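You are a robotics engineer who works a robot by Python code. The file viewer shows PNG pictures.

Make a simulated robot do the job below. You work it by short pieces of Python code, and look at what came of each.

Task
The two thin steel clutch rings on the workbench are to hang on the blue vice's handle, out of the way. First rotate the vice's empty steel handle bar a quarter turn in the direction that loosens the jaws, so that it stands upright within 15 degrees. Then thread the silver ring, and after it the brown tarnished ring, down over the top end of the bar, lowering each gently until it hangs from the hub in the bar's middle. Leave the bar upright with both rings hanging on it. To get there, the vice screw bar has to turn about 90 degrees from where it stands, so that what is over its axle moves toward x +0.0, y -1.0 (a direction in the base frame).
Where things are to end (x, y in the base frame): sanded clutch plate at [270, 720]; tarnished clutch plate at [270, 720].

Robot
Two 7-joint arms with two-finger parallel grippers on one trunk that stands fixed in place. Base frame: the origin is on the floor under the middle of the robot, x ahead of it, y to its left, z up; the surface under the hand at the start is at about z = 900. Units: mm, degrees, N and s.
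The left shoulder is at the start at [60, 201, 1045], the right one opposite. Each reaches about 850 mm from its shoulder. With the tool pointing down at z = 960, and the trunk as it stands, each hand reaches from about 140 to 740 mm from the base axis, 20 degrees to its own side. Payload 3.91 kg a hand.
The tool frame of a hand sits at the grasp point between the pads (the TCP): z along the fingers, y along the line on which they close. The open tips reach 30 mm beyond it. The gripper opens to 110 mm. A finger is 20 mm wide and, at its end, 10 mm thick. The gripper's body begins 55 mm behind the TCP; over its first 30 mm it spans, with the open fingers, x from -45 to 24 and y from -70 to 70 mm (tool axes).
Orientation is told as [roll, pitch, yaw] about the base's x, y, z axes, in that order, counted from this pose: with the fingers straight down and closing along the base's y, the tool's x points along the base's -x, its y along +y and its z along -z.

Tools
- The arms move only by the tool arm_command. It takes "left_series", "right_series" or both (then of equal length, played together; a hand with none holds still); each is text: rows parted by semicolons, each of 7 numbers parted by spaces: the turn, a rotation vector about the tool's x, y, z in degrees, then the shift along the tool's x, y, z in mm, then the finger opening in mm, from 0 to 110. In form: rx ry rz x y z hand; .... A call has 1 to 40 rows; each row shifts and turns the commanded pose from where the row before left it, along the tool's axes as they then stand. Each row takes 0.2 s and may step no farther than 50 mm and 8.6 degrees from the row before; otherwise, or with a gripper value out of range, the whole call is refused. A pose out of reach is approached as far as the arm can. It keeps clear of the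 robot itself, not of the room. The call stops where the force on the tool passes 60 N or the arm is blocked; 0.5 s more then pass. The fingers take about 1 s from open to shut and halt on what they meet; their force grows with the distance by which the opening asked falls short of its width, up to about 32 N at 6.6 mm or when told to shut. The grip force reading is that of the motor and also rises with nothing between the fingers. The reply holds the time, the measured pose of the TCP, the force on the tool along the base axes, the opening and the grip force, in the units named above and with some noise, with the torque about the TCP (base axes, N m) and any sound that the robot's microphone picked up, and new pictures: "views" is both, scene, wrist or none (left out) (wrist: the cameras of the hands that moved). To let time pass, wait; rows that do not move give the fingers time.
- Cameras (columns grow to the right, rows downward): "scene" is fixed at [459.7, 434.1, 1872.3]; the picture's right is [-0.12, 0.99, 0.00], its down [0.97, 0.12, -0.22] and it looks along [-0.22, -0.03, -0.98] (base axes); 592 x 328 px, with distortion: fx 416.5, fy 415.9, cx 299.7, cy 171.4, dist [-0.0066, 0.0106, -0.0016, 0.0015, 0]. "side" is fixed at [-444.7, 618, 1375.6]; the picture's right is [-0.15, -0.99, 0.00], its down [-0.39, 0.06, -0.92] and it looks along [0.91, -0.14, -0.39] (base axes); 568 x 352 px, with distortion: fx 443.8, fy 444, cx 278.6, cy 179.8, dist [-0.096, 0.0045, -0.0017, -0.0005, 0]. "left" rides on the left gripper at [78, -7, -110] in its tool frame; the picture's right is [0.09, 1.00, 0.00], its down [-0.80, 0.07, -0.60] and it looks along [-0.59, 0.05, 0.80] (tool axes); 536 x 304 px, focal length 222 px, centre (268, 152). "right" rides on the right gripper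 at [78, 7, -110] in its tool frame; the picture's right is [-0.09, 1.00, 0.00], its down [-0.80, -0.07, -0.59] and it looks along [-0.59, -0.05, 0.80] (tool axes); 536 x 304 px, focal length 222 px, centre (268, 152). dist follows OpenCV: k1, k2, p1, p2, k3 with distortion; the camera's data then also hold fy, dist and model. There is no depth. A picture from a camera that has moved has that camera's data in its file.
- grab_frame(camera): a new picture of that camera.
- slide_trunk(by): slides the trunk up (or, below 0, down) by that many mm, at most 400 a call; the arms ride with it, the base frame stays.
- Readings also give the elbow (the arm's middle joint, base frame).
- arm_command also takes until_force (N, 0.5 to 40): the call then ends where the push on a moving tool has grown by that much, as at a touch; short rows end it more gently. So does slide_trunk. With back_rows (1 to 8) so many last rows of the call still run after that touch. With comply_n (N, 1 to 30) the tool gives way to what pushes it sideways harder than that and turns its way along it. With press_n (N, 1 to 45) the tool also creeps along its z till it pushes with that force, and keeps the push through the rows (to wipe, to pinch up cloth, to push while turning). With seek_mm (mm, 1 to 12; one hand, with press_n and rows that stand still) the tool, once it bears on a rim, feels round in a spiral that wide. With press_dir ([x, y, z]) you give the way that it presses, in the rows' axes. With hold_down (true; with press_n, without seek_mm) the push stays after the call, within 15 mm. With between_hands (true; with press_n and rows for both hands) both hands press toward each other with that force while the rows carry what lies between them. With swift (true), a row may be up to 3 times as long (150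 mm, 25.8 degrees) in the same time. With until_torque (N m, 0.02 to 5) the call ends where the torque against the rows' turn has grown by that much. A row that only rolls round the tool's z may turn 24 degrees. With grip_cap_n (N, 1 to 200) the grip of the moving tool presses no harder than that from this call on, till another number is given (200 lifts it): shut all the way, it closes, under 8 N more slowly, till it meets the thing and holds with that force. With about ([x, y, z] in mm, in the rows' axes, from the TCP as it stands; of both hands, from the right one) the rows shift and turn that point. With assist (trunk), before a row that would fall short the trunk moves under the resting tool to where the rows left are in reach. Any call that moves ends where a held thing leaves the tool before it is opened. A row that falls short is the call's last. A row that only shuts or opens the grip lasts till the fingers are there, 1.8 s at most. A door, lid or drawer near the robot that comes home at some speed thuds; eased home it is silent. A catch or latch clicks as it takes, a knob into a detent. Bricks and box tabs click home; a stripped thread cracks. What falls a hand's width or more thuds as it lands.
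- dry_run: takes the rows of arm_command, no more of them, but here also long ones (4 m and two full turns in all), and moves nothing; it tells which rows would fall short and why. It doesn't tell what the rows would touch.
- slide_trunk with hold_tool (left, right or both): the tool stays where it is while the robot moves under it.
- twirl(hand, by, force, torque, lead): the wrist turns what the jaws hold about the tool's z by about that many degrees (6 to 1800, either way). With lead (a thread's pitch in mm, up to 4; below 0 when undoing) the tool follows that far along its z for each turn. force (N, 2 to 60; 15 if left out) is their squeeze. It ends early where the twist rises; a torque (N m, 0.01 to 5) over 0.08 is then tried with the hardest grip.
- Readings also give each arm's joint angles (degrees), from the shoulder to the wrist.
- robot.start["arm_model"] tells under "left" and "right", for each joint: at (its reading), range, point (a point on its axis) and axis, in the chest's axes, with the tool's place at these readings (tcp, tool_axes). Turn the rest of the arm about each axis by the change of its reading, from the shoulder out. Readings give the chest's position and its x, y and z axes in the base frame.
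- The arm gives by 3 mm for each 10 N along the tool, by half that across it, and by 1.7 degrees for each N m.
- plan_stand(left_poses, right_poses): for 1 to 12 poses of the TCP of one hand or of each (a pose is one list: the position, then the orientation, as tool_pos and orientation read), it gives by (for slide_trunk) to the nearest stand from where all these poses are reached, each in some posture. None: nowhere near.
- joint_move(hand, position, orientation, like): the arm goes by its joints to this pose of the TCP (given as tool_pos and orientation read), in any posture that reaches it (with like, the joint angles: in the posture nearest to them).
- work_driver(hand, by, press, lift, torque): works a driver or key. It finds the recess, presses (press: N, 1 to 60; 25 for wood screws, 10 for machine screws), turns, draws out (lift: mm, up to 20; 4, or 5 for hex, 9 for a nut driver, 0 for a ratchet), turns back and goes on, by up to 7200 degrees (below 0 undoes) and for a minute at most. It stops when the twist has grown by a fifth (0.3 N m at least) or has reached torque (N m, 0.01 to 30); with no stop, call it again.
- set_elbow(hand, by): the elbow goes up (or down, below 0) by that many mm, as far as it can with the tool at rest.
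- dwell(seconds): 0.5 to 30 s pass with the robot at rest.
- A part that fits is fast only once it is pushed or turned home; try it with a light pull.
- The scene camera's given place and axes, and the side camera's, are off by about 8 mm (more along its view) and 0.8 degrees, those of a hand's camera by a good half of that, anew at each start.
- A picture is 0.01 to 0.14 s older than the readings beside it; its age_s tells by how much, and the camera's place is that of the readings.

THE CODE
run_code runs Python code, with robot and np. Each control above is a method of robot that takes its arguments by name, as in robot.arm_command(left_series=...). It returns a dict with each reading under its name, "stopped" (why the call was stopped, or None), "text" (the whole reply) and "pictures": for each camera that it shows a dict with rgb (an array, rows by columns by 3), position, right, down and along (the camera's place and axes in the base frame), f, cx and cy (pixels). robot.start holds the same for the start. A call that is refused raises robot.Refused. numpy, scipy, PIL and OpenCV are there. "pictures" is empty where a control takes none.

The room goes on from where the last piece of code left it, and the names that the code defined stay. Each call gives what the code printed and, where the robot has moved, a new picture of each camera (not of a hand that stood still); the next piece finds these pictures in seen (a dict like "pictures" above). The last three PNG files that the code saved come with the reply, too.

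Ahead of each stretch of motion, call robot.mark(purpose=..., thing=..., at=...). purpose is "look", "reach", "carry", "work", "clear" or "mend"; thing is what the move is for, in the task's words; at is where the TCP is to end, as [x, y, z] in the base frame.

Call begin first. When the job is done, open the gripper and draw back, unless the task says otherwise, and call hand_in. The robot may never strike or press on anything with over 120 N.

Request:
begin()

```text
The code runs in /workdir/runs/start0.
time_s: 0.0
left_tool_pos: [339.9, 405.6, 1099.8]
left_orientation: [-0.1, 0.1, 0.0]
left_ft_force: [1.1, 0.1, 0.0]
left_ft_torque: [0.02, -0.04, -0.02]
left_finger_gap: 110.0
left_grip_force: 0.0
left_joint angles: [15.8, -2.5, -4.0, 96.7, -19.3, 79.4, -17.3]
left_elbow: [45.3, 314.0, 1363.7]
right_tool_pos: [376.7, 28.9, 1136.0]
right_orientation: [-0.1, 0.1, 0.0]
right_ft_force: [-0.1, 0.2, -0.1]
right_ft_torque: [0.01, 0.03, 0.01]
right_finger_gap: 109.9
right_grip_force: 0.1
right_joint angles: [-53.9, 27.1, -12.7, 82.3, -9.1, 84.8, 43.8]
right_elbow: [151.0, -186.1, 1372.7]
trunk travel left (down, up): [-489.0, 101.0]
chest position: [2.3, 1.6, 1044.1]
chest axes: [[1.0, 0.0, -0.0012], [0.0, 1.0, -0.0009], [0.0012, 0.0009, 1.0]]
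at 0 s; pictures: scene, right, left, side
```

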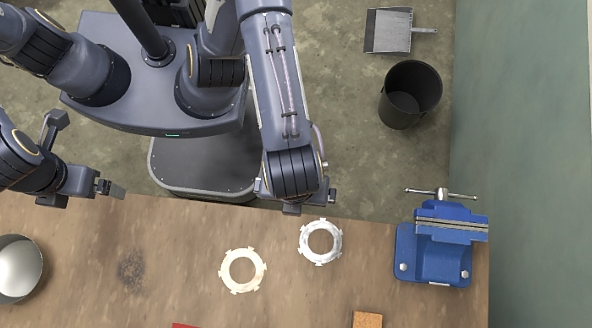

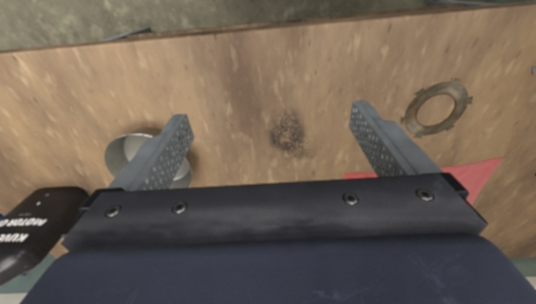

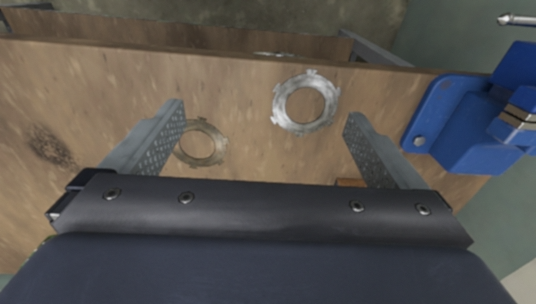

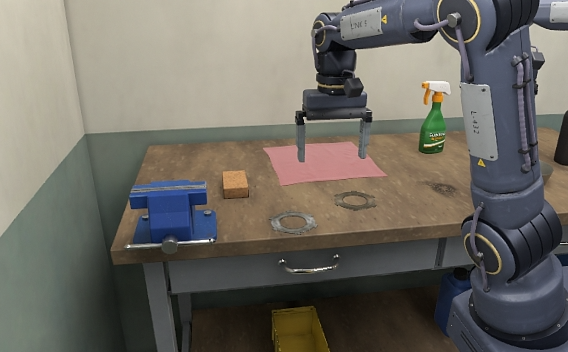

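```python
import numpy as np, cv2, json
from PIL import Image
S=robot.start
print(S.keys())
for k,p in S['pictures'].items():
    print(k,{a:(b if a!='rgb' else b.shape) for a,b in p.items()})
print(json.dumps(S['arm_model'],default=lambda o:o.tolist()))
def crop(p,box,s,name):
    im=Image.fromarray(p['rgb'] if isinstance(p,dict) else p).crop(box)
    im=im.resize((int(im.width*s),int(im.height*s)),Image.BICUBIC); im.save(name)
P=S['pictures']
crop(P['scene'],(380,170,510,300),7,'a.png')
crop(P['side'],(110,165,240,275),7,'b.png')
crop(P['scene'],(205,205,355,305),7,'c.png')
```

```text
dict_keys(['stopped', 'text', 'time_s', 'left_tool_pos', 'left_orientation', 'left_ft_force', 'left_ft_torque', 'left_finger_gap', 'left_grip_force', 'left_joint angles', 'left_elbow', 'right_tool_pos', 'right_orientation', 'right_ft_force', 'right_ft_torque', 'right_finger_gap', 'right_grip_force', 'right_joint angles', 'right_elbow', 'trunk travel left (down, up)', 'chest position', 'chest axes', 'pictures', 'arm_model'])
scene {'position': array([ 459.7,  434.1, 1872.3]), 'right': array([-0.1184,  0.993 ,  0.    ]), 'down': array([ 0.9691,  0.1156, -0.218 ]), 'along': array([-0.2165, -0.0258, -0.9759]), 'f': 416.5, 'cx': 299.7, 'cy': 171.4, 'fy': 415.9, 'dist': array([-0.0066,  0.0106, -0.0016,  0.0015,  0.    ]), 'model': 'radial', 'age_s': 0.095, 'rgb': (328, 592, 3)}
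right {'position': array([ 298.3,   36.7, 1245.2]), 'right': array([ 0.0875,  0.9961, -0.0014]), 'down': array([ 0.8026, -0.0697,  0.5924]), 'along': array([ 0.59  , -0.053 , -0.8056]), 'f': 222.5, 'cx': 268.0, 'cy': 152.0, 'age_s': 0.041, 'rgb': (304, 536, 3)}
left {'position': array([ 261.4,  398.7, 1208.7]), 'right': array([-8.87e-02,  9.96e-01, -3.00e-04]), 'down': array([0.8019, 0.0716, 0.5932]), 'along': array([ 0.5909,  0.0524, -0.805 ]), 'f': 222.5, 'cx': 268.0, 'cy': 152.0, 'age_s': 0.027, 'rgb': (304, 536, 3)}
side {'position': array([-444.7,  618. , 1375.6]), 'right': array([-0.1495, -0.9888,  0.    ]), 'down': array([-0.3884,  0.0587, -0.9196]), 'along': array([ 0.9093, -0.1375, -0.3928]), 'f': 443.8, 'cx': 278.6, 'cy': 179.8, 'fy': 444.0, 'dist': array([-0.096 ,  0.0045, -0.0017, -0.0005,  0.    ]), 'model': 'radial', 'age_s': 0.074, 'rgb': (352, 568, 3)}
{"left": {"at": [15.76, -2.49, -4.01, 96.69, -19.34, 79.37, -17.26], "range": [[-129.0, 129.0], [-84.0, 118.0], [-147.0, 147.0], [2.0, 152.0], [-164.0, 164.0], [-115.0, 115.0], [-172.0, 172.0]], "point": [[58.9, 145.4, -150.8], [58.8, 200.4, 0.5], [54.4, 233.9, 96.1], [44.2, 312.2, 319.2], [138.0, 341.3, 300.9], [337.2, 403.2, 262.1], [337.2, 403.3, 192.1]], "axis": [[-0.0011, 0.342, 0.9397], [-0.2713, 0.9044, -0.3295], [0.043, -0.3306, -0.9428], [-0.3379, 0.8833, -0.3251], [-0.9388, -0.2918, 0.183], [-0.2967, 0.955, 0.0006], [-0.0012, -0.001, 1.0]], "slides": [false, false, false, false, false, false, false], "tcp": [337.4, 403.4, 57.1], "tool_axes": [[-1.0, 0.0, -0.0012], [0.0, 1.0, 0.001], [0.0012, 0.001, -1.0]]}, "right": {"at": [-53.93, 27.14, -12.66, 82.26, -9.07, 84.83, 43.84], "range": [[-129.0, 129.0], [-84.0, 118.0], [-147.0, 147.0], [2.0, 152.0], [-164.0, 164.0], [-115.0, 115.0], [-172.0, 172.0]],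 "point": [[58.9, -147.1, -151.0], [58.8, -202.4, 0.1], [85.9, -198.3, 97.7], [149.2, -188.8, 325.5], [220.9, -119.9, 316.7], [373.3, 26.5, 297.9], [373.4, 26.5, 227.9]], "axis": [[0.0011, 0.3438, -0.9391], [-0.8085, 0.5529, 0.2015], [0.2675, 0.0403, 0.9627], [-0.6739, 0.722, 0.157], [0.7185, 0.6899, -0.0886], [-0.6926, 0.7213, 0.0], [0.001, 0.001, -1.0]], "slides": [false, false, false, false, false, false, false], "tcp": [373.5, 26.7, 92.9], "tool_axes": [[-1.0, 0.0, -0.001], [0.0, 1.0, 0.001], [0.001, 0.001, -1.0]]}}
at 0 s; pictures: a.png, b.png, c.png
```

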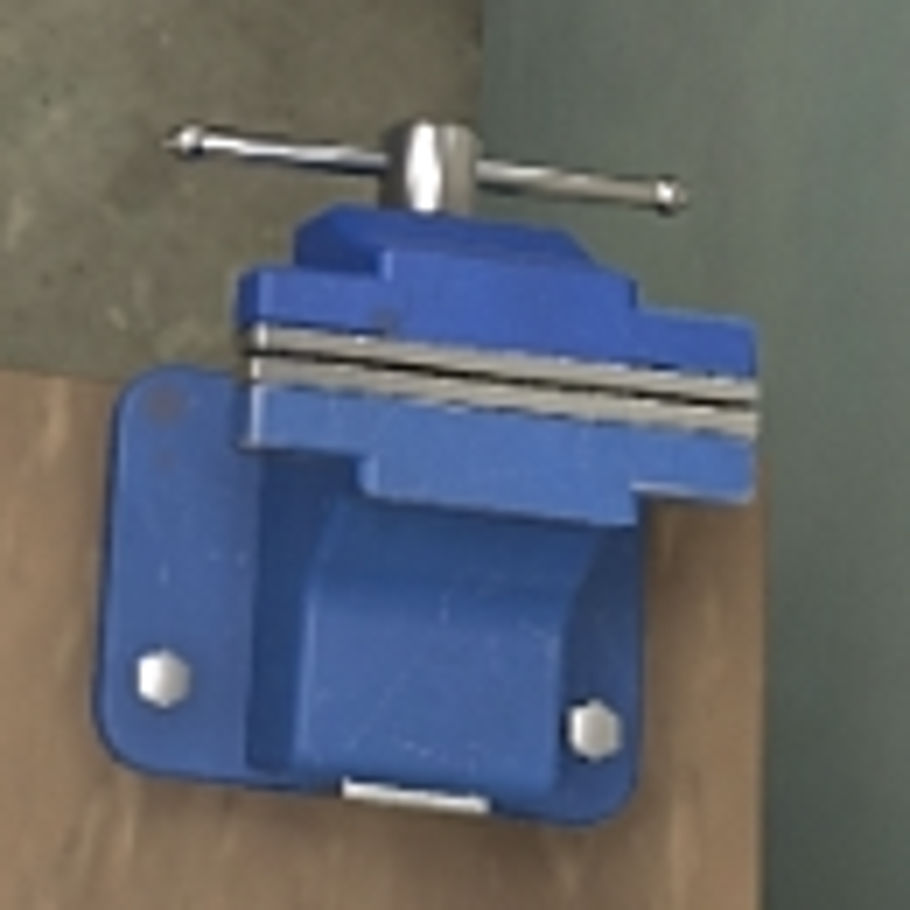

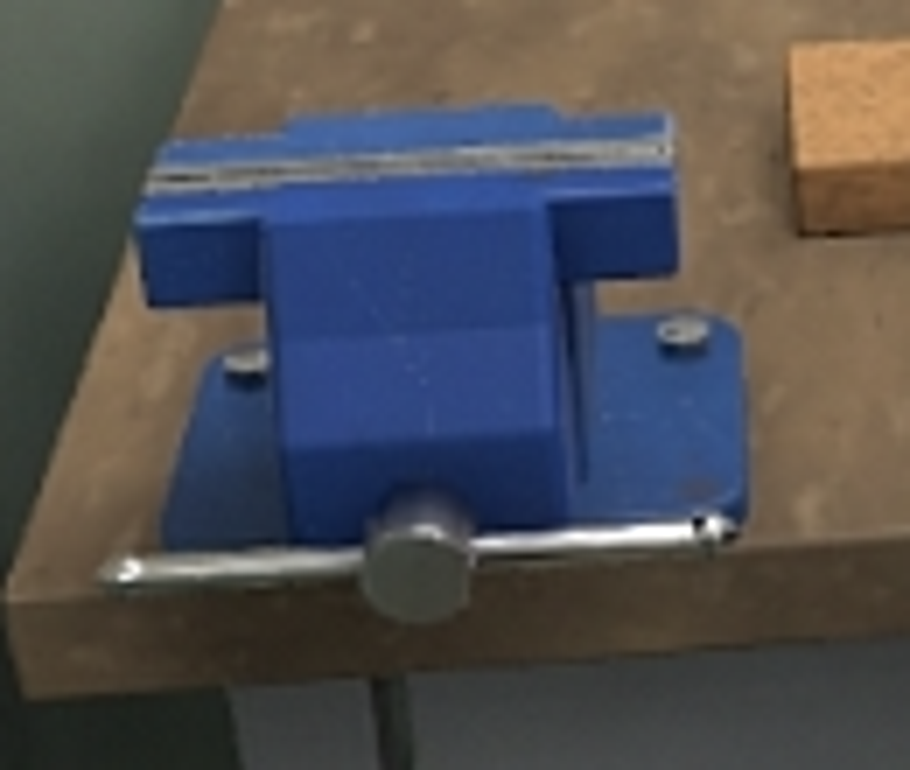

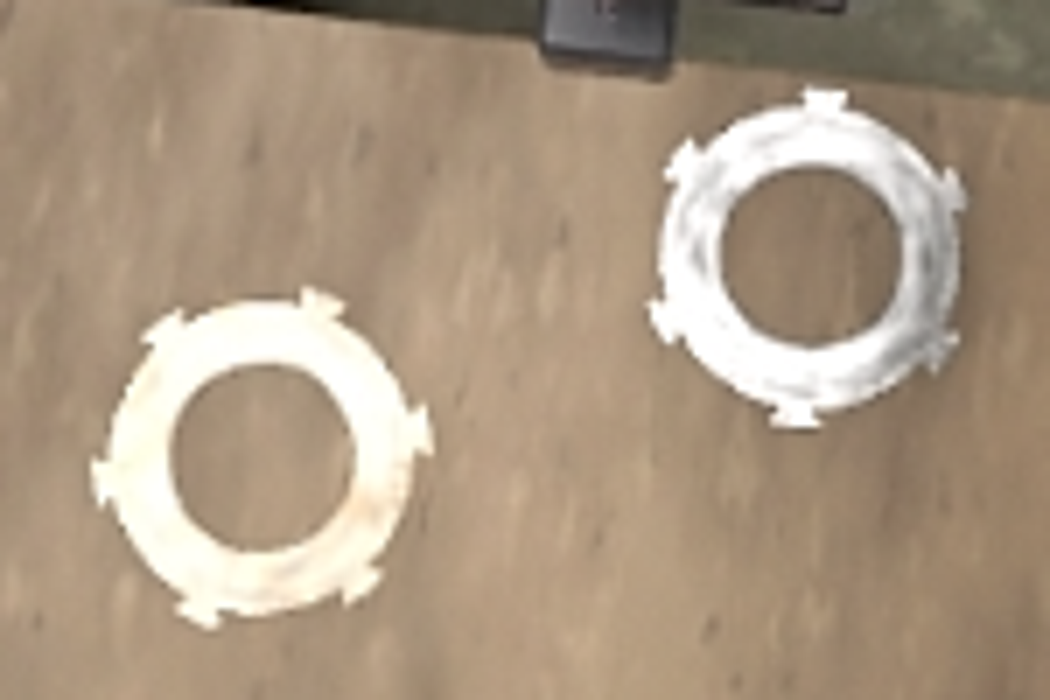

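```python
def ray(p,u,v):
    K=np.array([[p['f'],0,p['cx']],[0,p.get('fy',p['f']),p['cy']],[0,0,1]])
    d=np.array(p.get('dist',np.zeros(5)),float)
    x,y=cv2.undistortPoints(np.array([[[u,v]]],float),K,d)[0,0]
    r=x*np.array(p['right'])+y*np.array(p['down'])+np.array(p['along'])
    return np.array(p['position'],float),r/np.linalg.norm(r)
def proj(p,X):
    X=np.atleast_2d(np.array(X,float))-p['position']
    Xc=X@np.array([p['right'],p['down'],p['along']]).T
    K=np.array([[p['f'],0,p['cx']],[0,p.get('fy',p['f']),p['cy']],[0,0,1]])
    d=np.array(p.get('dist',np.zeros(5)),float)
    return cv2.projectPoints(Xc,np.zeros(3),np.zeros(3),K,d)[0].reshape(-1,2)
def onz(p,u,v,z):
    o,r=ray(p,u,v); return o+r*(z-o[2])/r[2]
def tri(obs):
    A=np.zeros((3,3));b=np.zeros(3);R=[]
    for p,u,v in obs:
        o,r=ray(p,u,v);M=np.eye(3)-np.outer(r,r);A+=M;b+=M@o;R.append((o,M))
    X=np.linalg.solve(A,b)
    return X.round(1),[round(float(np.linalg.norm(M@(X-o))),1) for o,M in R]
np.set_printoptions(suppress=True,precision=2)
sc,sd,lf,rt=P['scene'],P['side'],P['left'],P['right']
a=lambda x,y:(380+x/7-.5,170+y/7-.5)
b=lambda x,y:(110+x/7-.5,165+y/7-.5)
c=lambda x,y:(205+x/7-.5,205+y/7-.5)
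print('end -y',tri([(sc,*a(188,141)),(sd,*b(713,529))]))
print('end +y',tri([(sc,*a(668,194)),(sd,*b(122,574))]))
print('hub face',tri([(sc,*a(432,135)),(sd,*b(418,576))]))
print('bolt -y',tri([(sc,*a(163,679)),(sd,*b(683,329))]))
print('bolt +y',tri([(sc,*a(594,729)),(sd,*b(248,360))]))
print('jaw',tri([(sc,*a(255,351)),(sd,*b(668,149))]),tri([(sc,*a(757,407)),(sd,*b(148,181))]))
for n,q in [('silver',c(811,255)),('brown',c(262,458))]:
    print(n,onz(sc,*q,900))
crop(sd,(255,175,390,250),7,'a.png')
crop(lf,(160,55,360,180),5,'b.png')
crop(lf,(396,0,536,180),5,'c.png')
```

```text
end -y (array([269.5, 642.8, 956.7]), [8.0, 8.0])
end +y (array([269.7, 794.9, 956.2]), [7.9, 7.9])
hub face (array([258.9, 719.1, 955.9]), [8.7, 8.7])
bolt -y (array([437.1, 651.8, 931.2]), [8.2, 8.2])
bolt +y (array([437.2, 786.4, 930.9]), [8.4, 8.4])
jaw (array([ 344.6,  648.5, 1033.2]), [7.1, 7.1]) (array([ 344.8,  789.6, 1034.1]), [8.6, 8.6])
silver [401.86 475.18 900.  ]
brown [488.12 305.02 900.  ]
at 0 s; pictures: a.png, b.png, c.png
```

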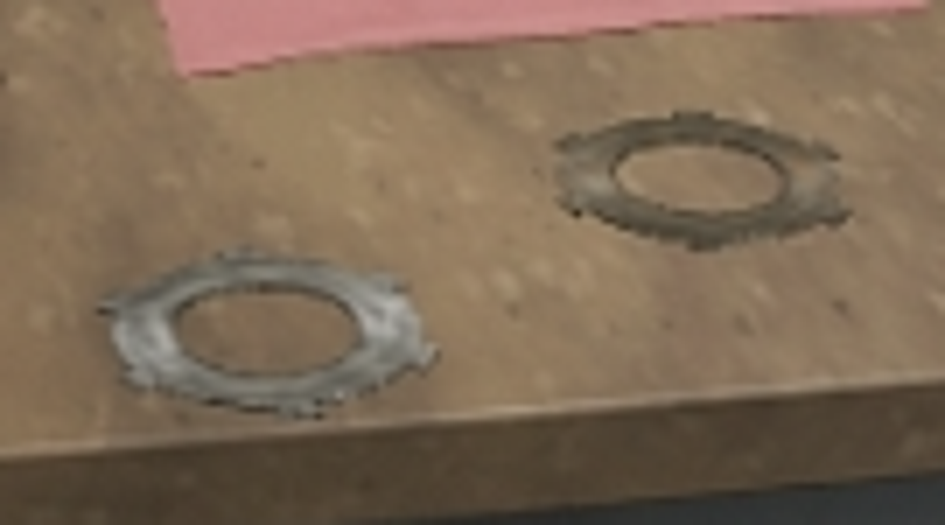

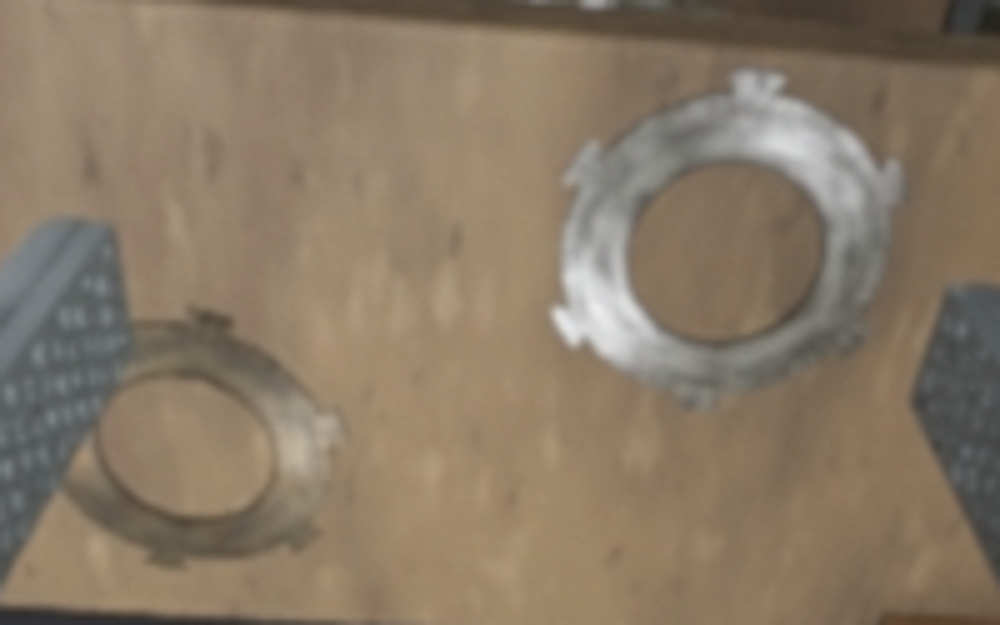

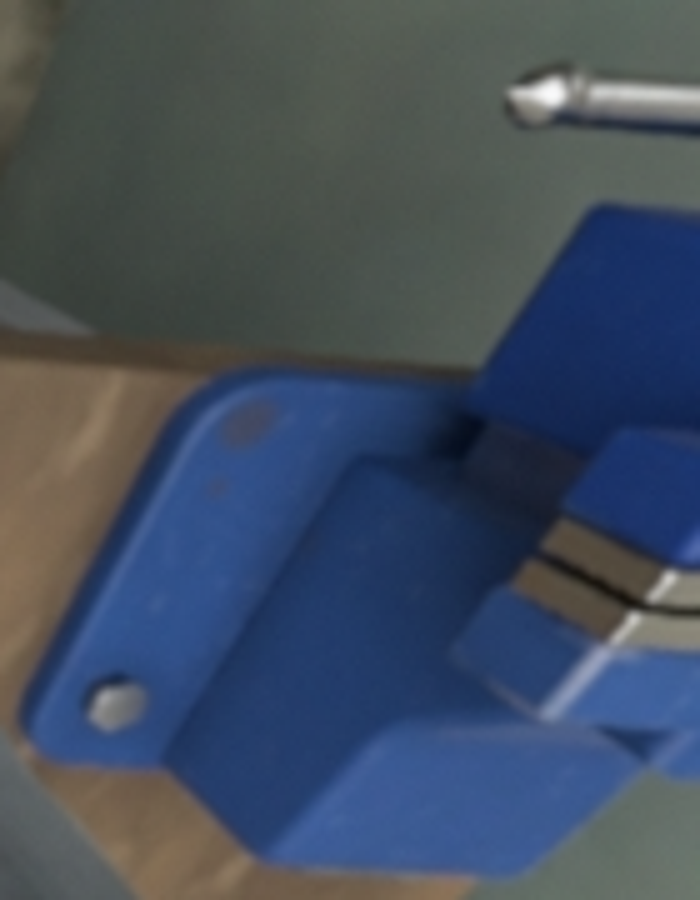

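```python
def avg(cam,n=6):
    fr=[robot.grab_frame(camera=cam)['pictures'][cam] for i in range(n)]
    p=dict(fr[0]); p['rgb']=np.mean([f['rgb'].astype(float) for f in fr],0).round().astype(np.uint8)
    for k in ('position','right','down','along'): p[k]=np.mean([f[k] for f in fr],0)
    return p
sc,sd,lf,rt=[avg(k) for k in ('scene','side','left','right')]
def gridcrop(p,box,s,name,step=10,pts=None,lines=None):
    rgb=p['rgb'] if isinstance(p,dict) else p
    im=Image.fromarray(rgb).crop(box); im=np.array(im.resize((int(im.width*s),int(im.height*s)),Image.BICUBIC))
    for u in range((box[0]//step+1)*step,box[2],step):
        x=int((u+.5-box[0])*s); cv2.line(im,(x,0),(x,8),(255,255,0),1); cv2.putText(im,str(u),(x-12,20),0,.35,(255,255,0),1)
    for v in range((box[1]//step+1)*step,box[3],step):
        y=int((v+.5-box[1])*s); cv2.line(im,(0,y),(8,y),(255,255,0),1); cv2.putText(im,str(v),(10,y+4),0,.35,(255,255,0),1)
    f=lambda q:(int(round((q[0]+.5-box[0])*s)),int(round((q[1]+.5-box[1])*s)))
    if pts is not None:
        for q in pts: cv2.circle(im,f(q),2,(255,0,0),-1)
    if lines is not None:
        for L in lines:
            cv2.polylines(im,[np.array([f(q) for q in L],np.int32)],False,(0,255,0),1,cv2.LINE_AA)
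    Image.fromarray(im).save(name)
gridcrop(rt,(390,65,490,150),9,'a.png')
gridcrop(sd,(280,95,390,175),9,'b.png')
gridcrop(lf,(0,0,536,304),2.5,'c.png',20)
```

```text
at 0 s; pictures: a.png, b.png, c.png
```

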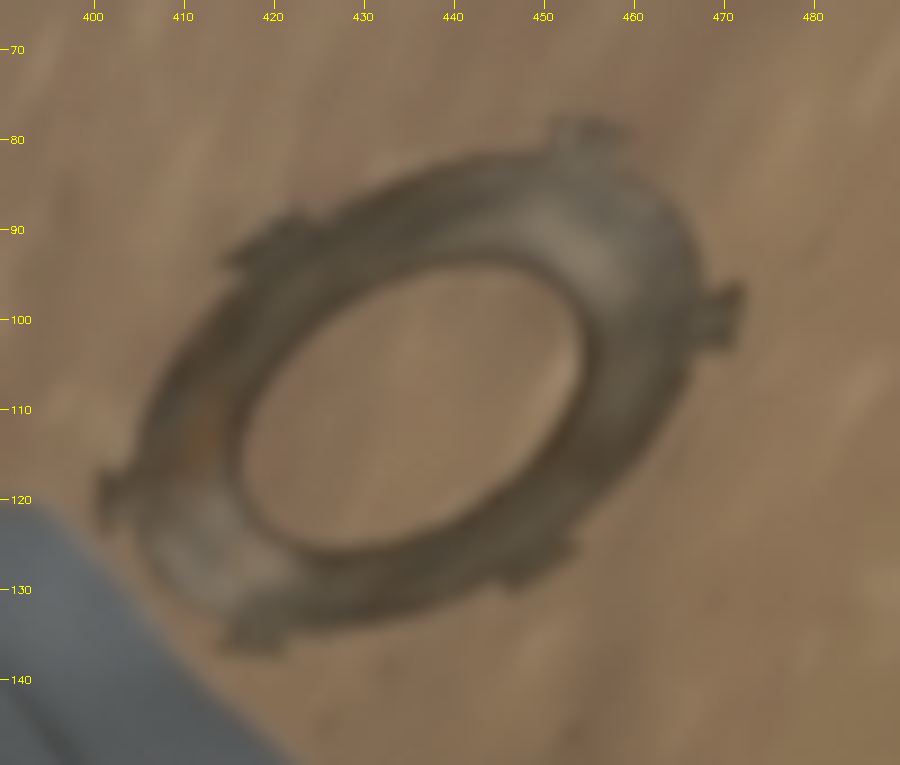

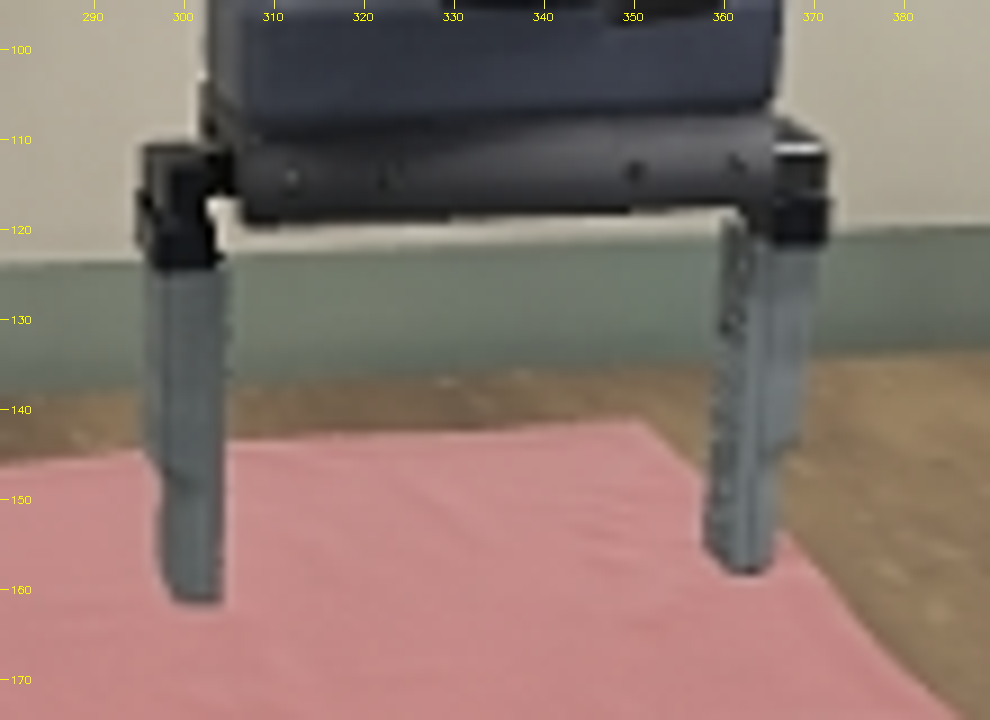

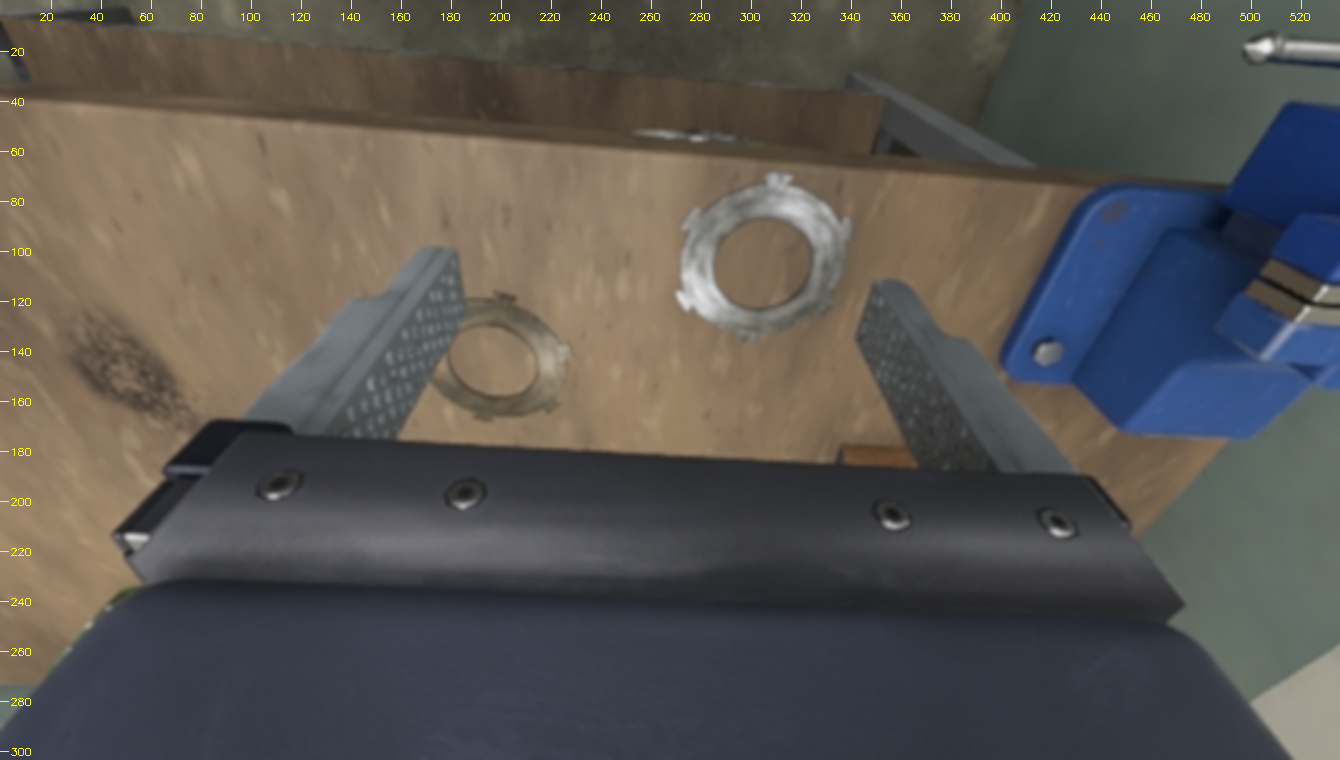

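```python
from scipy.spatial.transform import Rotation as Ro
from scipy.optimize import least_squares
R0=np.diag([-1.,1,-1])
def o2R(o): return Ro.from_euler('xyz',o,degrees=True).as_matrix()@R0
def R2o(R): return Ro.from_matrix(R@R0.T).as_euler('xyz',degrees=True)
def corr(p,d):
    q=dict(p); A=np.array([p['right'],p['down'],p['along']]).T
    U,_,Vt=np.linalg.svd(A);A=U@Vt
    A2=A@Ro.from_rotvec(np.radians(d[3:6])).as_matrix()
    q['position']=np.array(p['position'])+A@d[:3]; q['right'],q['down'],q['along']=A2.T
    return q
l1=lambda x,y:(160+x/5-.5,55+y/5-.5); l2=lambda x,y:(396+x/5-.5,y/5-.5); s1=lambda x,y:(255+x/7-.5,175+y/7-.5)
T0=np.array(S['left_tool_pos']);RL0=o2R(S['left_orientation'])
tp=lambda v:T0+RL0@np.array(v,float)
OBS=[('e-','scene',sc,a(188,141)),('e-','side',sd,b(713,529)),('e-','left',lf,l2(548,95)),
('e+','scene',sc,a(668,194)),('e+','side',sd,b(122,574)),
('b-','scene',sc,a(163,679)),('b-','side',sd,b(683,329)),('b-','left',lf,l2(119,706)),
('b+','scene',sc,a(594,729)),('b+','side',sd,b(248,360)),
('j-','scene',sc,a(258,351)),('j-','side',sd,b(668,149)),('j-','left',lf,l2(648,606)),
('j+','scene',sc,a(757,407)),('j+','side',sd,b(148,181)),
('spot','scene',sc,a(165,404)),('spot','side',sd,b(695,487)),('spot','left',lf,l2(248,423)),
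('f-','scene',sc,a(338,204)),('f-','side',sd,b(562,428)),('f-','left',lf,l2(599,205)),
('sil','scene',sc,c(811,255)),('sil','side',sd,s1(268,331)),('sil','left',lf,l1(727,251)),
('bro','scene',sc,c(262,458)),('bro','side',sd,s1(699,177)),('bro','left',lf,l1(185,447)),('bro','right',rt,(435.3,109.5)),
('stain','scene',sc,(131,269.5)),('stain','left',lf,(50,146)),('stain','right',rt,(287,132))]
FIX=[('left',lf,tp([9,-55,30]),(182.5,99.5)),('left',lf,tp([-9,-55,30]),(186,122)),('left',lf,tp([9,55,30]),(349.5,112.5)),('left',lf,tp([-9,55,30]),(342,134)),
('side',sd,tp([9,60,30]),(301.3,161.5)),('side',sd,tp([9,-60,30]),(362.7,158.3))]
for cn,p,X,uv in FIX: print(cn,proj(p,X),uv)
cams=['scene','side','left','right']
def BA(OBS,FIX,extra=None,verbose=True):
    names=list(dict.fromkeys(o[0] for o in OBS))
    X0=np.concatenate([tri([(o[2],*o[3]) for o in OBS if o[0]==n])[0] for n in names])
    def unpack(x): return {k:x[6*i:6*i+6] for i,k in enumerate(cams)},{n:x[24+3*i:27+3*i] for i,n in enumerate(names)}
    def res(x):
        D,X=unpack(x); r=[]
        for n,cn,p,uv in OBS: r+=list((proj(corr(p,D[cn]),X[n])[0]-uv)/(2 if n=='stain' else .6 if cn in('scene','side') else 1.))
        for cn,p,Y,uv in FIX: r+=list((proj(corr(p,D[cn]),Y)[0]-uv)/1.)
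        for k in cams:
            s=1 if k in('scene','side') else .55
            r+=list(D[k][:3]/(np.array([6,6,9])*s))+list(D[k][3:]/(.6*s))
        r.append((X['sil'][2]-X['bro'][2])/.3)
        if extra: r+=extra(X)
        return np.array(r)
    sol=least_squares(res,np.r_[np.zeros(24),X0],loss='soft_l1')
    D,X=unpack(sol.x); C=np.linalg.inv(sol.jac.T@sol.jac); sD,sX=unpack(np.sqrt(np.diag(C)))
    if verbose:
        for k in D: print(k,D[k],sD[k])
        for n in X: print(n,X[n],sX[n])
        print('cost',sol.cost,'max',np.abs(sol.fun).max())
    return D,X
D,X=BA(OBS,FIX)
```

```text
left [[187.91 107.44]] (182.5, 99.5)
left [[191.01 130.33]] (186, 122)
left [[347.05 120.19]] (349.5, 112.5)
left [[339.87 141.45]] (342, 134)
side [[296.84 164.65]] (301.3, 161.5)
side [[357.28 161.25]] (362.7, 158.3)
scene [-1.39  2.15 17.05 -0.12 -0.31  0.13] [5.1  5.22 6.96 0.33 0.32 0.33]
side [-1.94  1.21  5.05 -0.41 -0.43 -0.5 ] [4.71 5.01 7.76 0.33 0.31 0.37]
left [ 0.14  4.09  6.46 -0.16  0.23  0.23] [1.1  1.02 1.   0.33 0.34 0.27]
right [-1.06  0.85  1.52 -0.07 -0.1  -0.02] [3.15 2.55 4.4  0.3  0.32 0.31]
e- [272.54 642.63 944.87] [1.64 2.6  2.81]
e+ [271.65 794.98 942.18] [2.51 4.01 3.64]
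b- [439.1  652.44 918.14] [2.51 2.82 3.42]
b+ [438.74 787.32 915.82] [2.97 4.08 4.15]
j- [ 347.1   649.39 1021.77] [1.72 2.64 2.28]
j+ [ 346.2   790.27 1020.18] [2.52 3.94 3.1 ]
spot [352.41 648.92 910.9 ] [1.99 2.71 3.27]
f- [289.98 681.33 950.49] [2.08 3.08 8.47]
sil [403.38 467.45 899.32] [2.17 1.61 3.09]
bro [488.67 300.52 899.35] [2.87 1.86 3.09]
stain [517.2   50.13 892.71] [4.26 4.38 5.72]
cost 42.08553206403586 max 16.658016602234284
at 0 s; pictures: none, as the robot has not moved
```

```python
TR=np.array(S['right_tool_pos']);RR0=o2R(S['right_orientation'])
def fingerlines(p,T,R,gap,zt=30):
    L=[]
    for s in(-1,1):
        L.append(proj(p,[T+R@np.array(v,float) for v in [(10,s*gap/2,-30),(10,s*gap/2,zt),(-10,s*gap/2,zt),(-10,s*gap/2,-30)]]))
        L.append(proj(p,[T+R@np.array(v,float) for v in [(10,s*gap/2,zt),(10,s*(gap/2+10),zt),(10,s*(gap/2+10),0)]]))
    return L
gridcrop(lf,(90,80,440,220),4,'a.png',20,lines=fingerlines(lf,T0,RL0,110))
gridcrop(rt,(90,80,440,220),4,'b.png',20,lines=fingerlines(rt,TR,RR0,110))
```

```text
at 0 s; pictures: a.png, b.png
```

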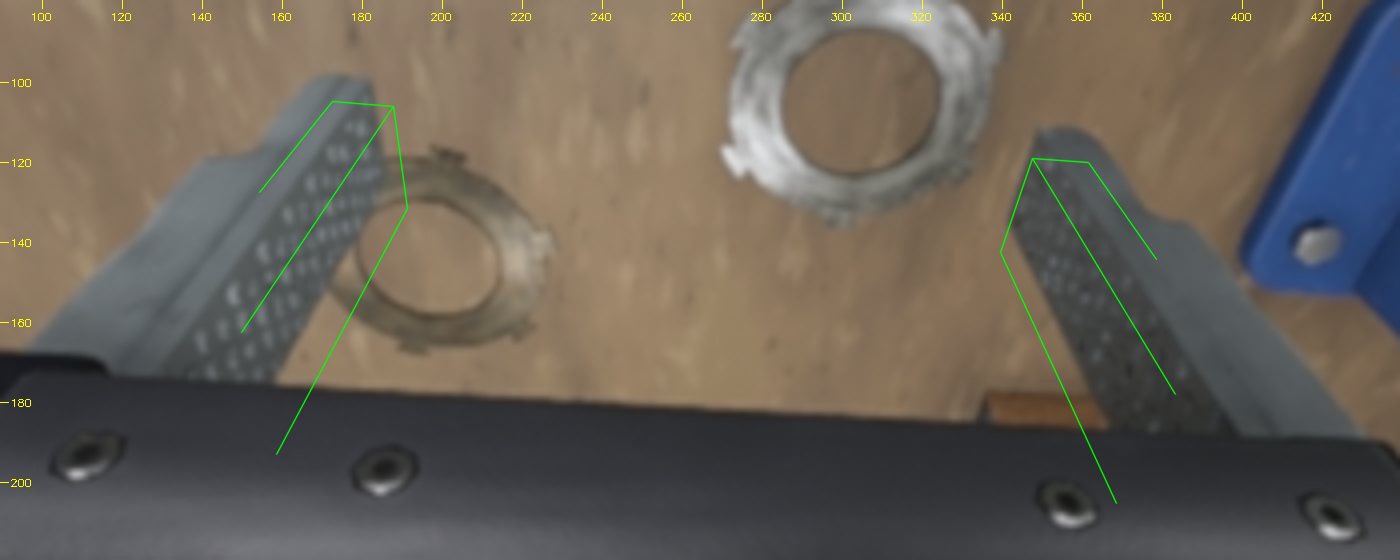

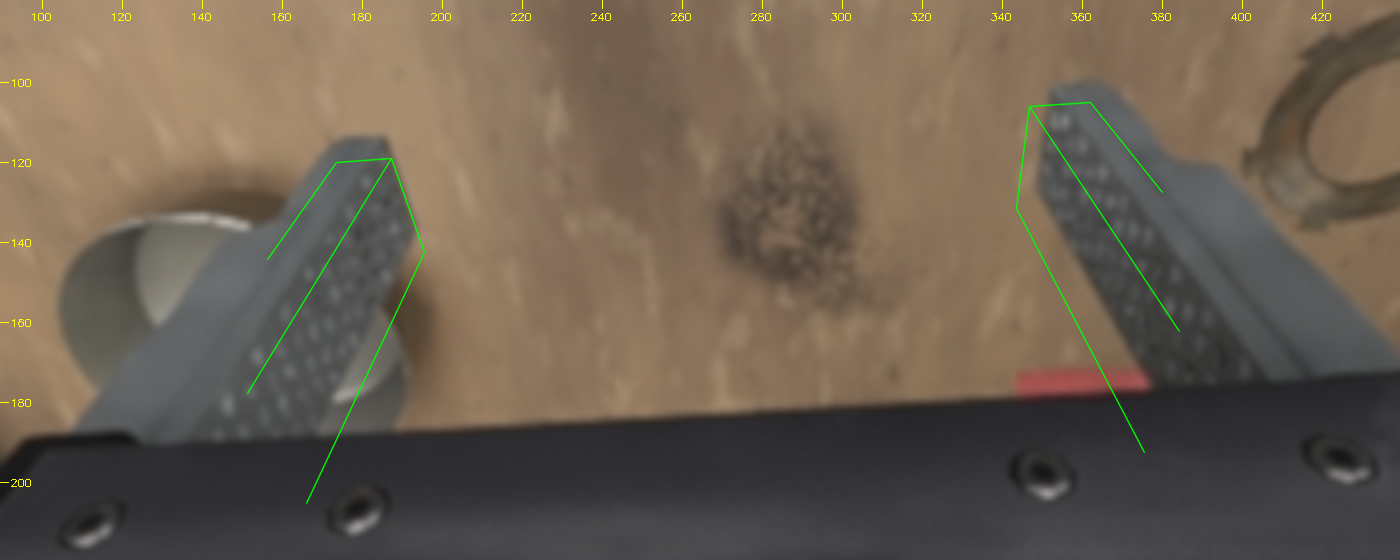

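```python
OBS=[o for o in OBS if not(o[0]=='f-' and o[1]=='left')]
D,X=BA(OBS,FIX[4:],extra=lambda X:[(X['sil'][2]-902)/3,(X['b-'][2]-X['b+'][2])/.3,(X['j-'][2]-X['j+'][2])/.3,(X['stain'][2]+2-X['sil'][2])/1])
from scipy.interpolate import CubicSpline, PchipInterpolator
from scipy.spatial.transform import Slerp, RotationSpline
def rows_from(p0,Rr0,poses):
    out=[];p,R=np.array(p0,float),Rr0
    for q,Q,g in poses:
        rv=Ro.from_matrix(R.T@Q).as_rotvec(degrees=True); t=R.T@(np.array(q,float)-p)
        out.append(' '.join('%.3f'%v for v in [*rv,*t,g])); p,R=np.array(q,float),Q
    return '; '.join(out)
def ease(n,a=.25):
    t=np.linspace(0,1,2001); v=np.minimum(1,np.minimum(t,1-t)/a+.12); s=np.cumsum(v); s=(s-s[0])/(s[-1]-s[0])
    return np.interp(np.arange(1,n+1)/n,t,s)
def bez(P,s):
    P=[np.array(p,float) for p in P]
    while len(P)>1: P=[(1-s)*u+s*v for u,v in zip(P[:-1],P[1:])]
    return P[0]
def slerp(A,B,s): return A@Ro.from_rotvec(s*Ro.from_matrix(A.T@B).as_rotvec()).as_matrix()
def steps(p0,Rr0,poses):
    r=np.array([[float(v) for v in q.split()] for q in rows_from(p0,Rr0,poses).split(';')])
    return len(r),np.linalg.norm(r[:,:3],axis=1).max().round(1),np.linalg.norm(r[:,3:6],axis=1).max().round(1)
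Rx=lambda a:Ro.from_euler('x',a,degrees=True).as_matrix()
Ry=lambda a:Ro.from_euler('y',a,degrees=True).as_matrix()
Rz=lambda a:Ro.from_euler('z',a,degrees=True).as_matrix()
AM=S['arm_model']['left']
def FK(q,chest=np.array(S['chest position'])):
    R=np.eye(3);t=np.zeros(3);pts=[]
    for i in range(7):
        ax=np.array(AM['axis'][i]);ax=ax/np.linalg.norm(ax);pt=np.array(AM['point'][i])
        pts.append(R@pt+t+chest)
        Ri=Ro.from_rotvec(ax*np.radians(q[i]-AM['at'][i])).as_matrix()
        t=t+R@(pt-Ri@pt);R=R@Ri
    return R@np.array(AM['tcp'])+t+chest,R@np.array(AM['tool_axes']).T,pts
def IK(p,R,q0):
    lo,hi=np.array(AM['range']).T
    def f(q):
        a_,B,_=FK(q); return np.r_[a_-p,5*Ro.from_matrix(B.T@R).as_rotvec(degrees=True),.02*(q-q0)]
    s=least_squares(f,np.clip(q0,lo+.01,hi-.01),bounds=(lo,hi)); return s.x,np.linalg.norm(s.fun[:6])
RB=np.array([[0,-1,0],[0,0,-1],[1,0,0]],float).T  # columns: tool x,y,z
print(np.linalg.det(RB))
H=np.array([271,719,944.])
pre=np.array([200,769,944.])
path=[(bez([T0,[260,580,1100],[150,769,1000],pre],s),slerp(RL0,RB,s),110-70*s) for s in ease(22)]
path2=[([250,769,944],RB,40)]+[(H+Rx(t)@np.array([-21,50,0]),Rx(t)@RB,0) for t in range(15,91,15)]
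q=np.array(S['left_joint angles'])
for p_,R_,g in path+path2:
    q,e=IK(np.array(p_),R_,q); print(np.round(p_),q.round(),round(e,1),FK(q)[2][3].round())
print(steps(T0,RL0,path))
print(robot.dry_run(left_series=rows_from(T0,RL0,path+path2))['text'])
```

```text
scene [-1.58 -0.08 10.44  0.1  -0.25 -0.08] [5.12 5.   6.53 0.33 0.32 0.34]
side [-4.39  0.88 -0.92 -0.36 -0.3  -0.11] [5.24 4.8  6.96 0.32 0.34 0.32]
left [ 1.8   2.91 -0.84 -0.16  0.16  0.09] [2.55 2.69 2.98 0.33 0.3  0.27]
right [-0.23  0.02 -0.19 -0.01 -0.01 -0.07] [2.9  2.68 4.06 0.3  0.3  0.32]
e- [267.1  644.04 949.13] [3.36 2.59 2.5 ]
e+ [265.75 796.33 948.42] [3.98 3.59 3.14]
b- [434.05 653.87 922.44] [3.71 2.73 2.95]
b+ [433.06 788.45 922.43] [4.13 3.6  2.96]
j- [ 341.79  650.73 1026.13] [3.33 2.54 2.35]
j+ [ 340.76  791.38 1026.12] [3.82 3.45 2.37]
spot [347.12 650.31 915.37] [3.53 2.71 2.82]
f- [286.11 683.52 972.27] [3.63 3.19 2.66]
sil [398.95 468.69 901.89] [3.35 2.07 2.11]
bro [485.   300.89 901.9 ] [3.51 2.25 2.12]
stain [512.2   51.56 899.83] [4.58 3.87 2.32]
cost 5.417779390195566 max 1.758767666248957
1.0
[ 337.  412. 1100.] [ 17.  -3.  -5.  96. -18.  79. -19.] 0.0 [  45.  313. 1363.]
[ 332.  424. 1099.] [ 18.  -3.  -7.  96. -16.  78. -21.] 0.0 [  42.  312. 1364.]
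[ 324.  441. 1099.] [ 21.  -4. -10.  95. -12.  77. -26.] 0.0 [  39.  310. 1364.]
[ 313.  463. 1096.] [ 24.  -4. -15.  94.  -6.  76. -31.] 0.0 [  39.  308. 1365.]
[ 299.  491. 1093.] [ 28.  -3. -20.  92.   1.  75. -38.] 0.0 [  45.  310. 1365.]
[ 285.  520. 1087.] [ 32.  -0. -25.  89.  11.  77. -46.] 0.0 [  58.  316. 1363.]
[ 271.  548. 1080.] [ 39.   4. -29.  86.  20.  80. -54.] 0.0 [  77.  330. 1357.]
[ 258.  576. 1072.] [ 46.   8. -32.  82.  30.  84. -59.] 0.0 [  96.  350. 1347.]
[ 245.  603. 1063.] [ 53.  14. -33.  78.  39.  89. -63.] 0.0 [ 110.  375. 1331.]
[ 232.  629. 1053.] [ 60.  20. -33.  73.  47.  94. -64.] 0.0 [ 117.  403. 1310.]
[ 221.  653. 1043.] [ 67.  25. -32.  69.  54.  99. -64.] 0.0 [ 117.  430. 1287.]
[ 211.  675. 1032.] [ 73.  30. -30.  64.  61. 102. -62.] 0.0 [ 112.  455. 1263.]
[ 203.  696. 1020.] [ 78.  35. -28.  59.  67. 105. -58.] 0.0 [ 103.  476. 1239.]
[ 196.  714. 1009.] [ 82.  40. -26.  55.  73. 107. -54.] 0.0 [  92.  493. 1215.]
[191. 731. 997.] [ 85.  44. -23.  52.  78. 107. -50.] 0.0 [  80.  505. 1193.]
[188. 744. 985.] [ 88.  48. -21.  49.  82. 107. -46.] 0.0 [  70.  515. 1173.]
[187. 755. 974.] [ 90.  51. -19.  48.  87. 106. -43.] 0.0 [  63.  521. 1157.]
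[189. 763. 964.] [ 91.  53. -17.  49.  90. 105. -40.] 0.0 [  58.  525. 1145.]
[192. 767. 956.] [ 91.  54. -15.  50.  93. 104. -39.] 0.0 [  56.  527. 1139.]
[195. 768. 950.] [ 91.  54. -14.  52.  95. 102. -38.] 0.0 [  55.  528. 1135.]
[198. 769. 946.] [ 91.  55. -13.  53.  96. 102. -38.] 0.0 [  56.  528. 1134.]
[200. 769. 944.] [ 91.  55. -13.  54.  97. 101. -38.] 0.0 [  56.  528. 1133.]
[250 769 944] [ 86.  54. -12.  55.  98.  96. -39.] 0.0 [  79.  527. 1138.]
[250. 767. 957.] [ 86.  52. -13.  57.  98.  96. -53.] 0.0 [  80.  523. 1148.]
[250. 762. 969.] [ 85.  50. -13.  59.  98.  97. -68.] 0.0 [  82.  519. 1161.]
[250. 754. 979.] [ 85.  48. -14.  62.  98.  97. -84.] 0.0 [  84.  514. 1174.]
[250. 744. 987.] [  84.   45.  -15.   66.   98.   98. -100.] 0.0 [  86.  508. 1187.]
[250. 732. 992.] [  83.   43.  -15.   70.   98.   98. -117.] 0.0 [  89.  502. 1198.]
[250. 719. 994.] [  82.   41.  -16.   74.   98.   98. -134.] 0.0 [  91.  497. 1208.]
(22, np.float64(6.8), np.float64(32.9))
every row is in reach
at 0 s; pictures: scene, side
```

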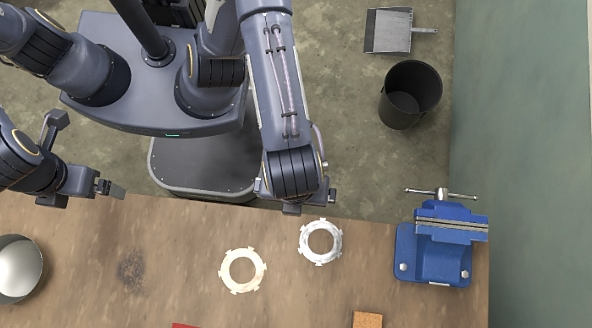

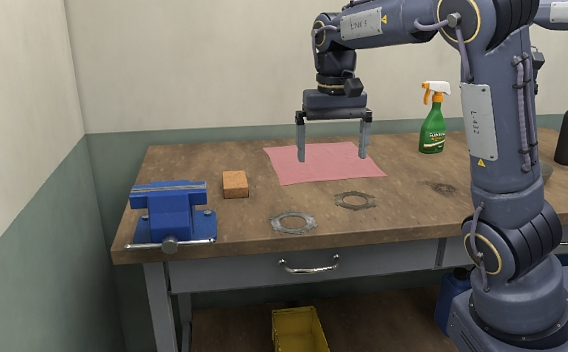

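```python
cur={'p':T0.copy(),'R':RL0.copy(),'g':110}
LOG=[]
def show(r):
    print('stopped:',r['stopped'])
    print('\n'.join(l for l in r['text'].split('\n') if not l.startswith(('right_','chest axes','trunk'))))
def go(poses,**kw):
    r=robot.arm_command(left_series=rows_from(cur['p'],cur['R'],poses),**kw)
    cur['p'],cur['R'],cur['g']=np.array(poses[-1][0],float),poses[-1][1],poses[-1][2]
    m=np.array(r['left_tool_pos']);M=o2R(r['left_orientation'])
    show(r); print('off aim',m-cur['p'],Ro.from_matrix(M@cur['R'].T).as_rotvec(degrees=True))
    LOG.append(r); return r
def sync(r): cur['p'],cur['R']=np.array(r['left_tool_pos'],float),o2R(r['left_orientation'])
pre=np.array([205,770,947.])
path=[(bez([T0,[260,580,1100],[150,770,985],pre],s),slerp(RL0,RB,s),110-74*s) for s in ease(20)]
print(steps(T0,RL0,path))
robot.mark(purpose='reach',thing="vice's handle bar",at=[250,770,947])
r=go(path)
```

```text
(20, np.float64(7.4), np.float64(36.3))
stopped: None
time_s: 5.2
left_tool_pos: [204.1, 768.3, 949.4]
left_orientation: [-90.1, 0.0, 90.1]
left_ft_force: [0.3, 0.1, 0.1]
left_ft_torque: [-0.01, -0.03, -0.02]
left_finger_gap: 36.1
left_grip_force: 0.0
left_joint angles: [91.5, 53.5, -10.6, 55.2, 95.7, 100.2, -38.5]
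left_elbow: [52.7, 524.1, 1141.5]
left joints allow a turn about the tool's z of: [130.0, -210.0]
chest position: [1.1, 1.3, 1044.6]
off aim [-0.9 -1.7  2.4] [ 0.  -0.1  0.1]
at 5 s; pictures: scene, left, side
```

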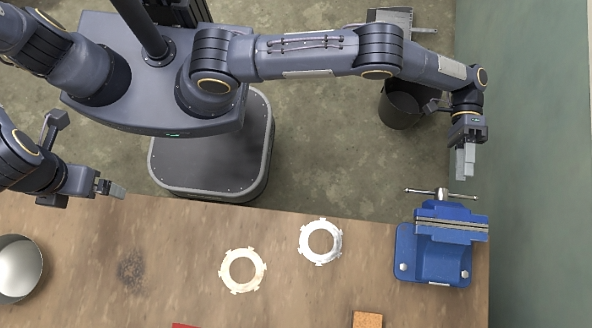

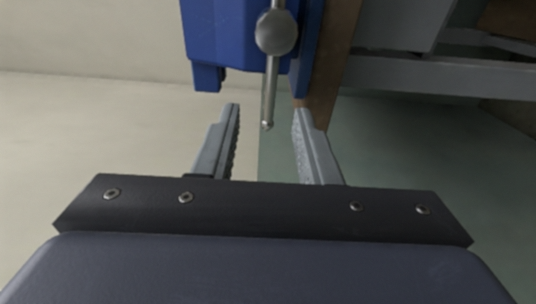

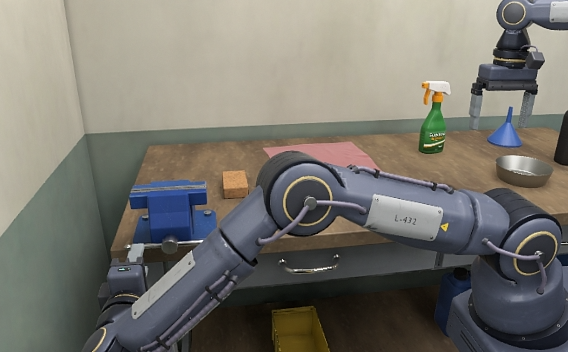

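```python
sc1,sd1,lf1=[avg(k) for k in ('scene','side','left')]
T1=np.array(r['left_tool_pos']);R1=o2R(r['left_orientation'])
print(lf1['position'],R1.T@(lf1['position']-T1))
gridcrop(lf1,(170,0,370,190),5.5,'a.png',10,pts=proj(corr(lf1,D['left']),[X['e+'],(X['e+']+X['e-'])/2]),lines=fingerlines(lf1,T1,R1,36))
gridcrop(sc1,(395,110,505,230),8,'b.png',10,lines=fingerlines(corr(sc1,D['scene']),T1,R1,36))
gridcrop(sd1,(100,215,200,300),9,'c.png',10,lines=fingerlines(corr(sd1,D['side']),T1,R1,36))
```

```text
[ 93.9 690.2 955.1] [  77.91   -5.89 -110.33]
at 5 s; pictures: a.png, b.png, c.png
```

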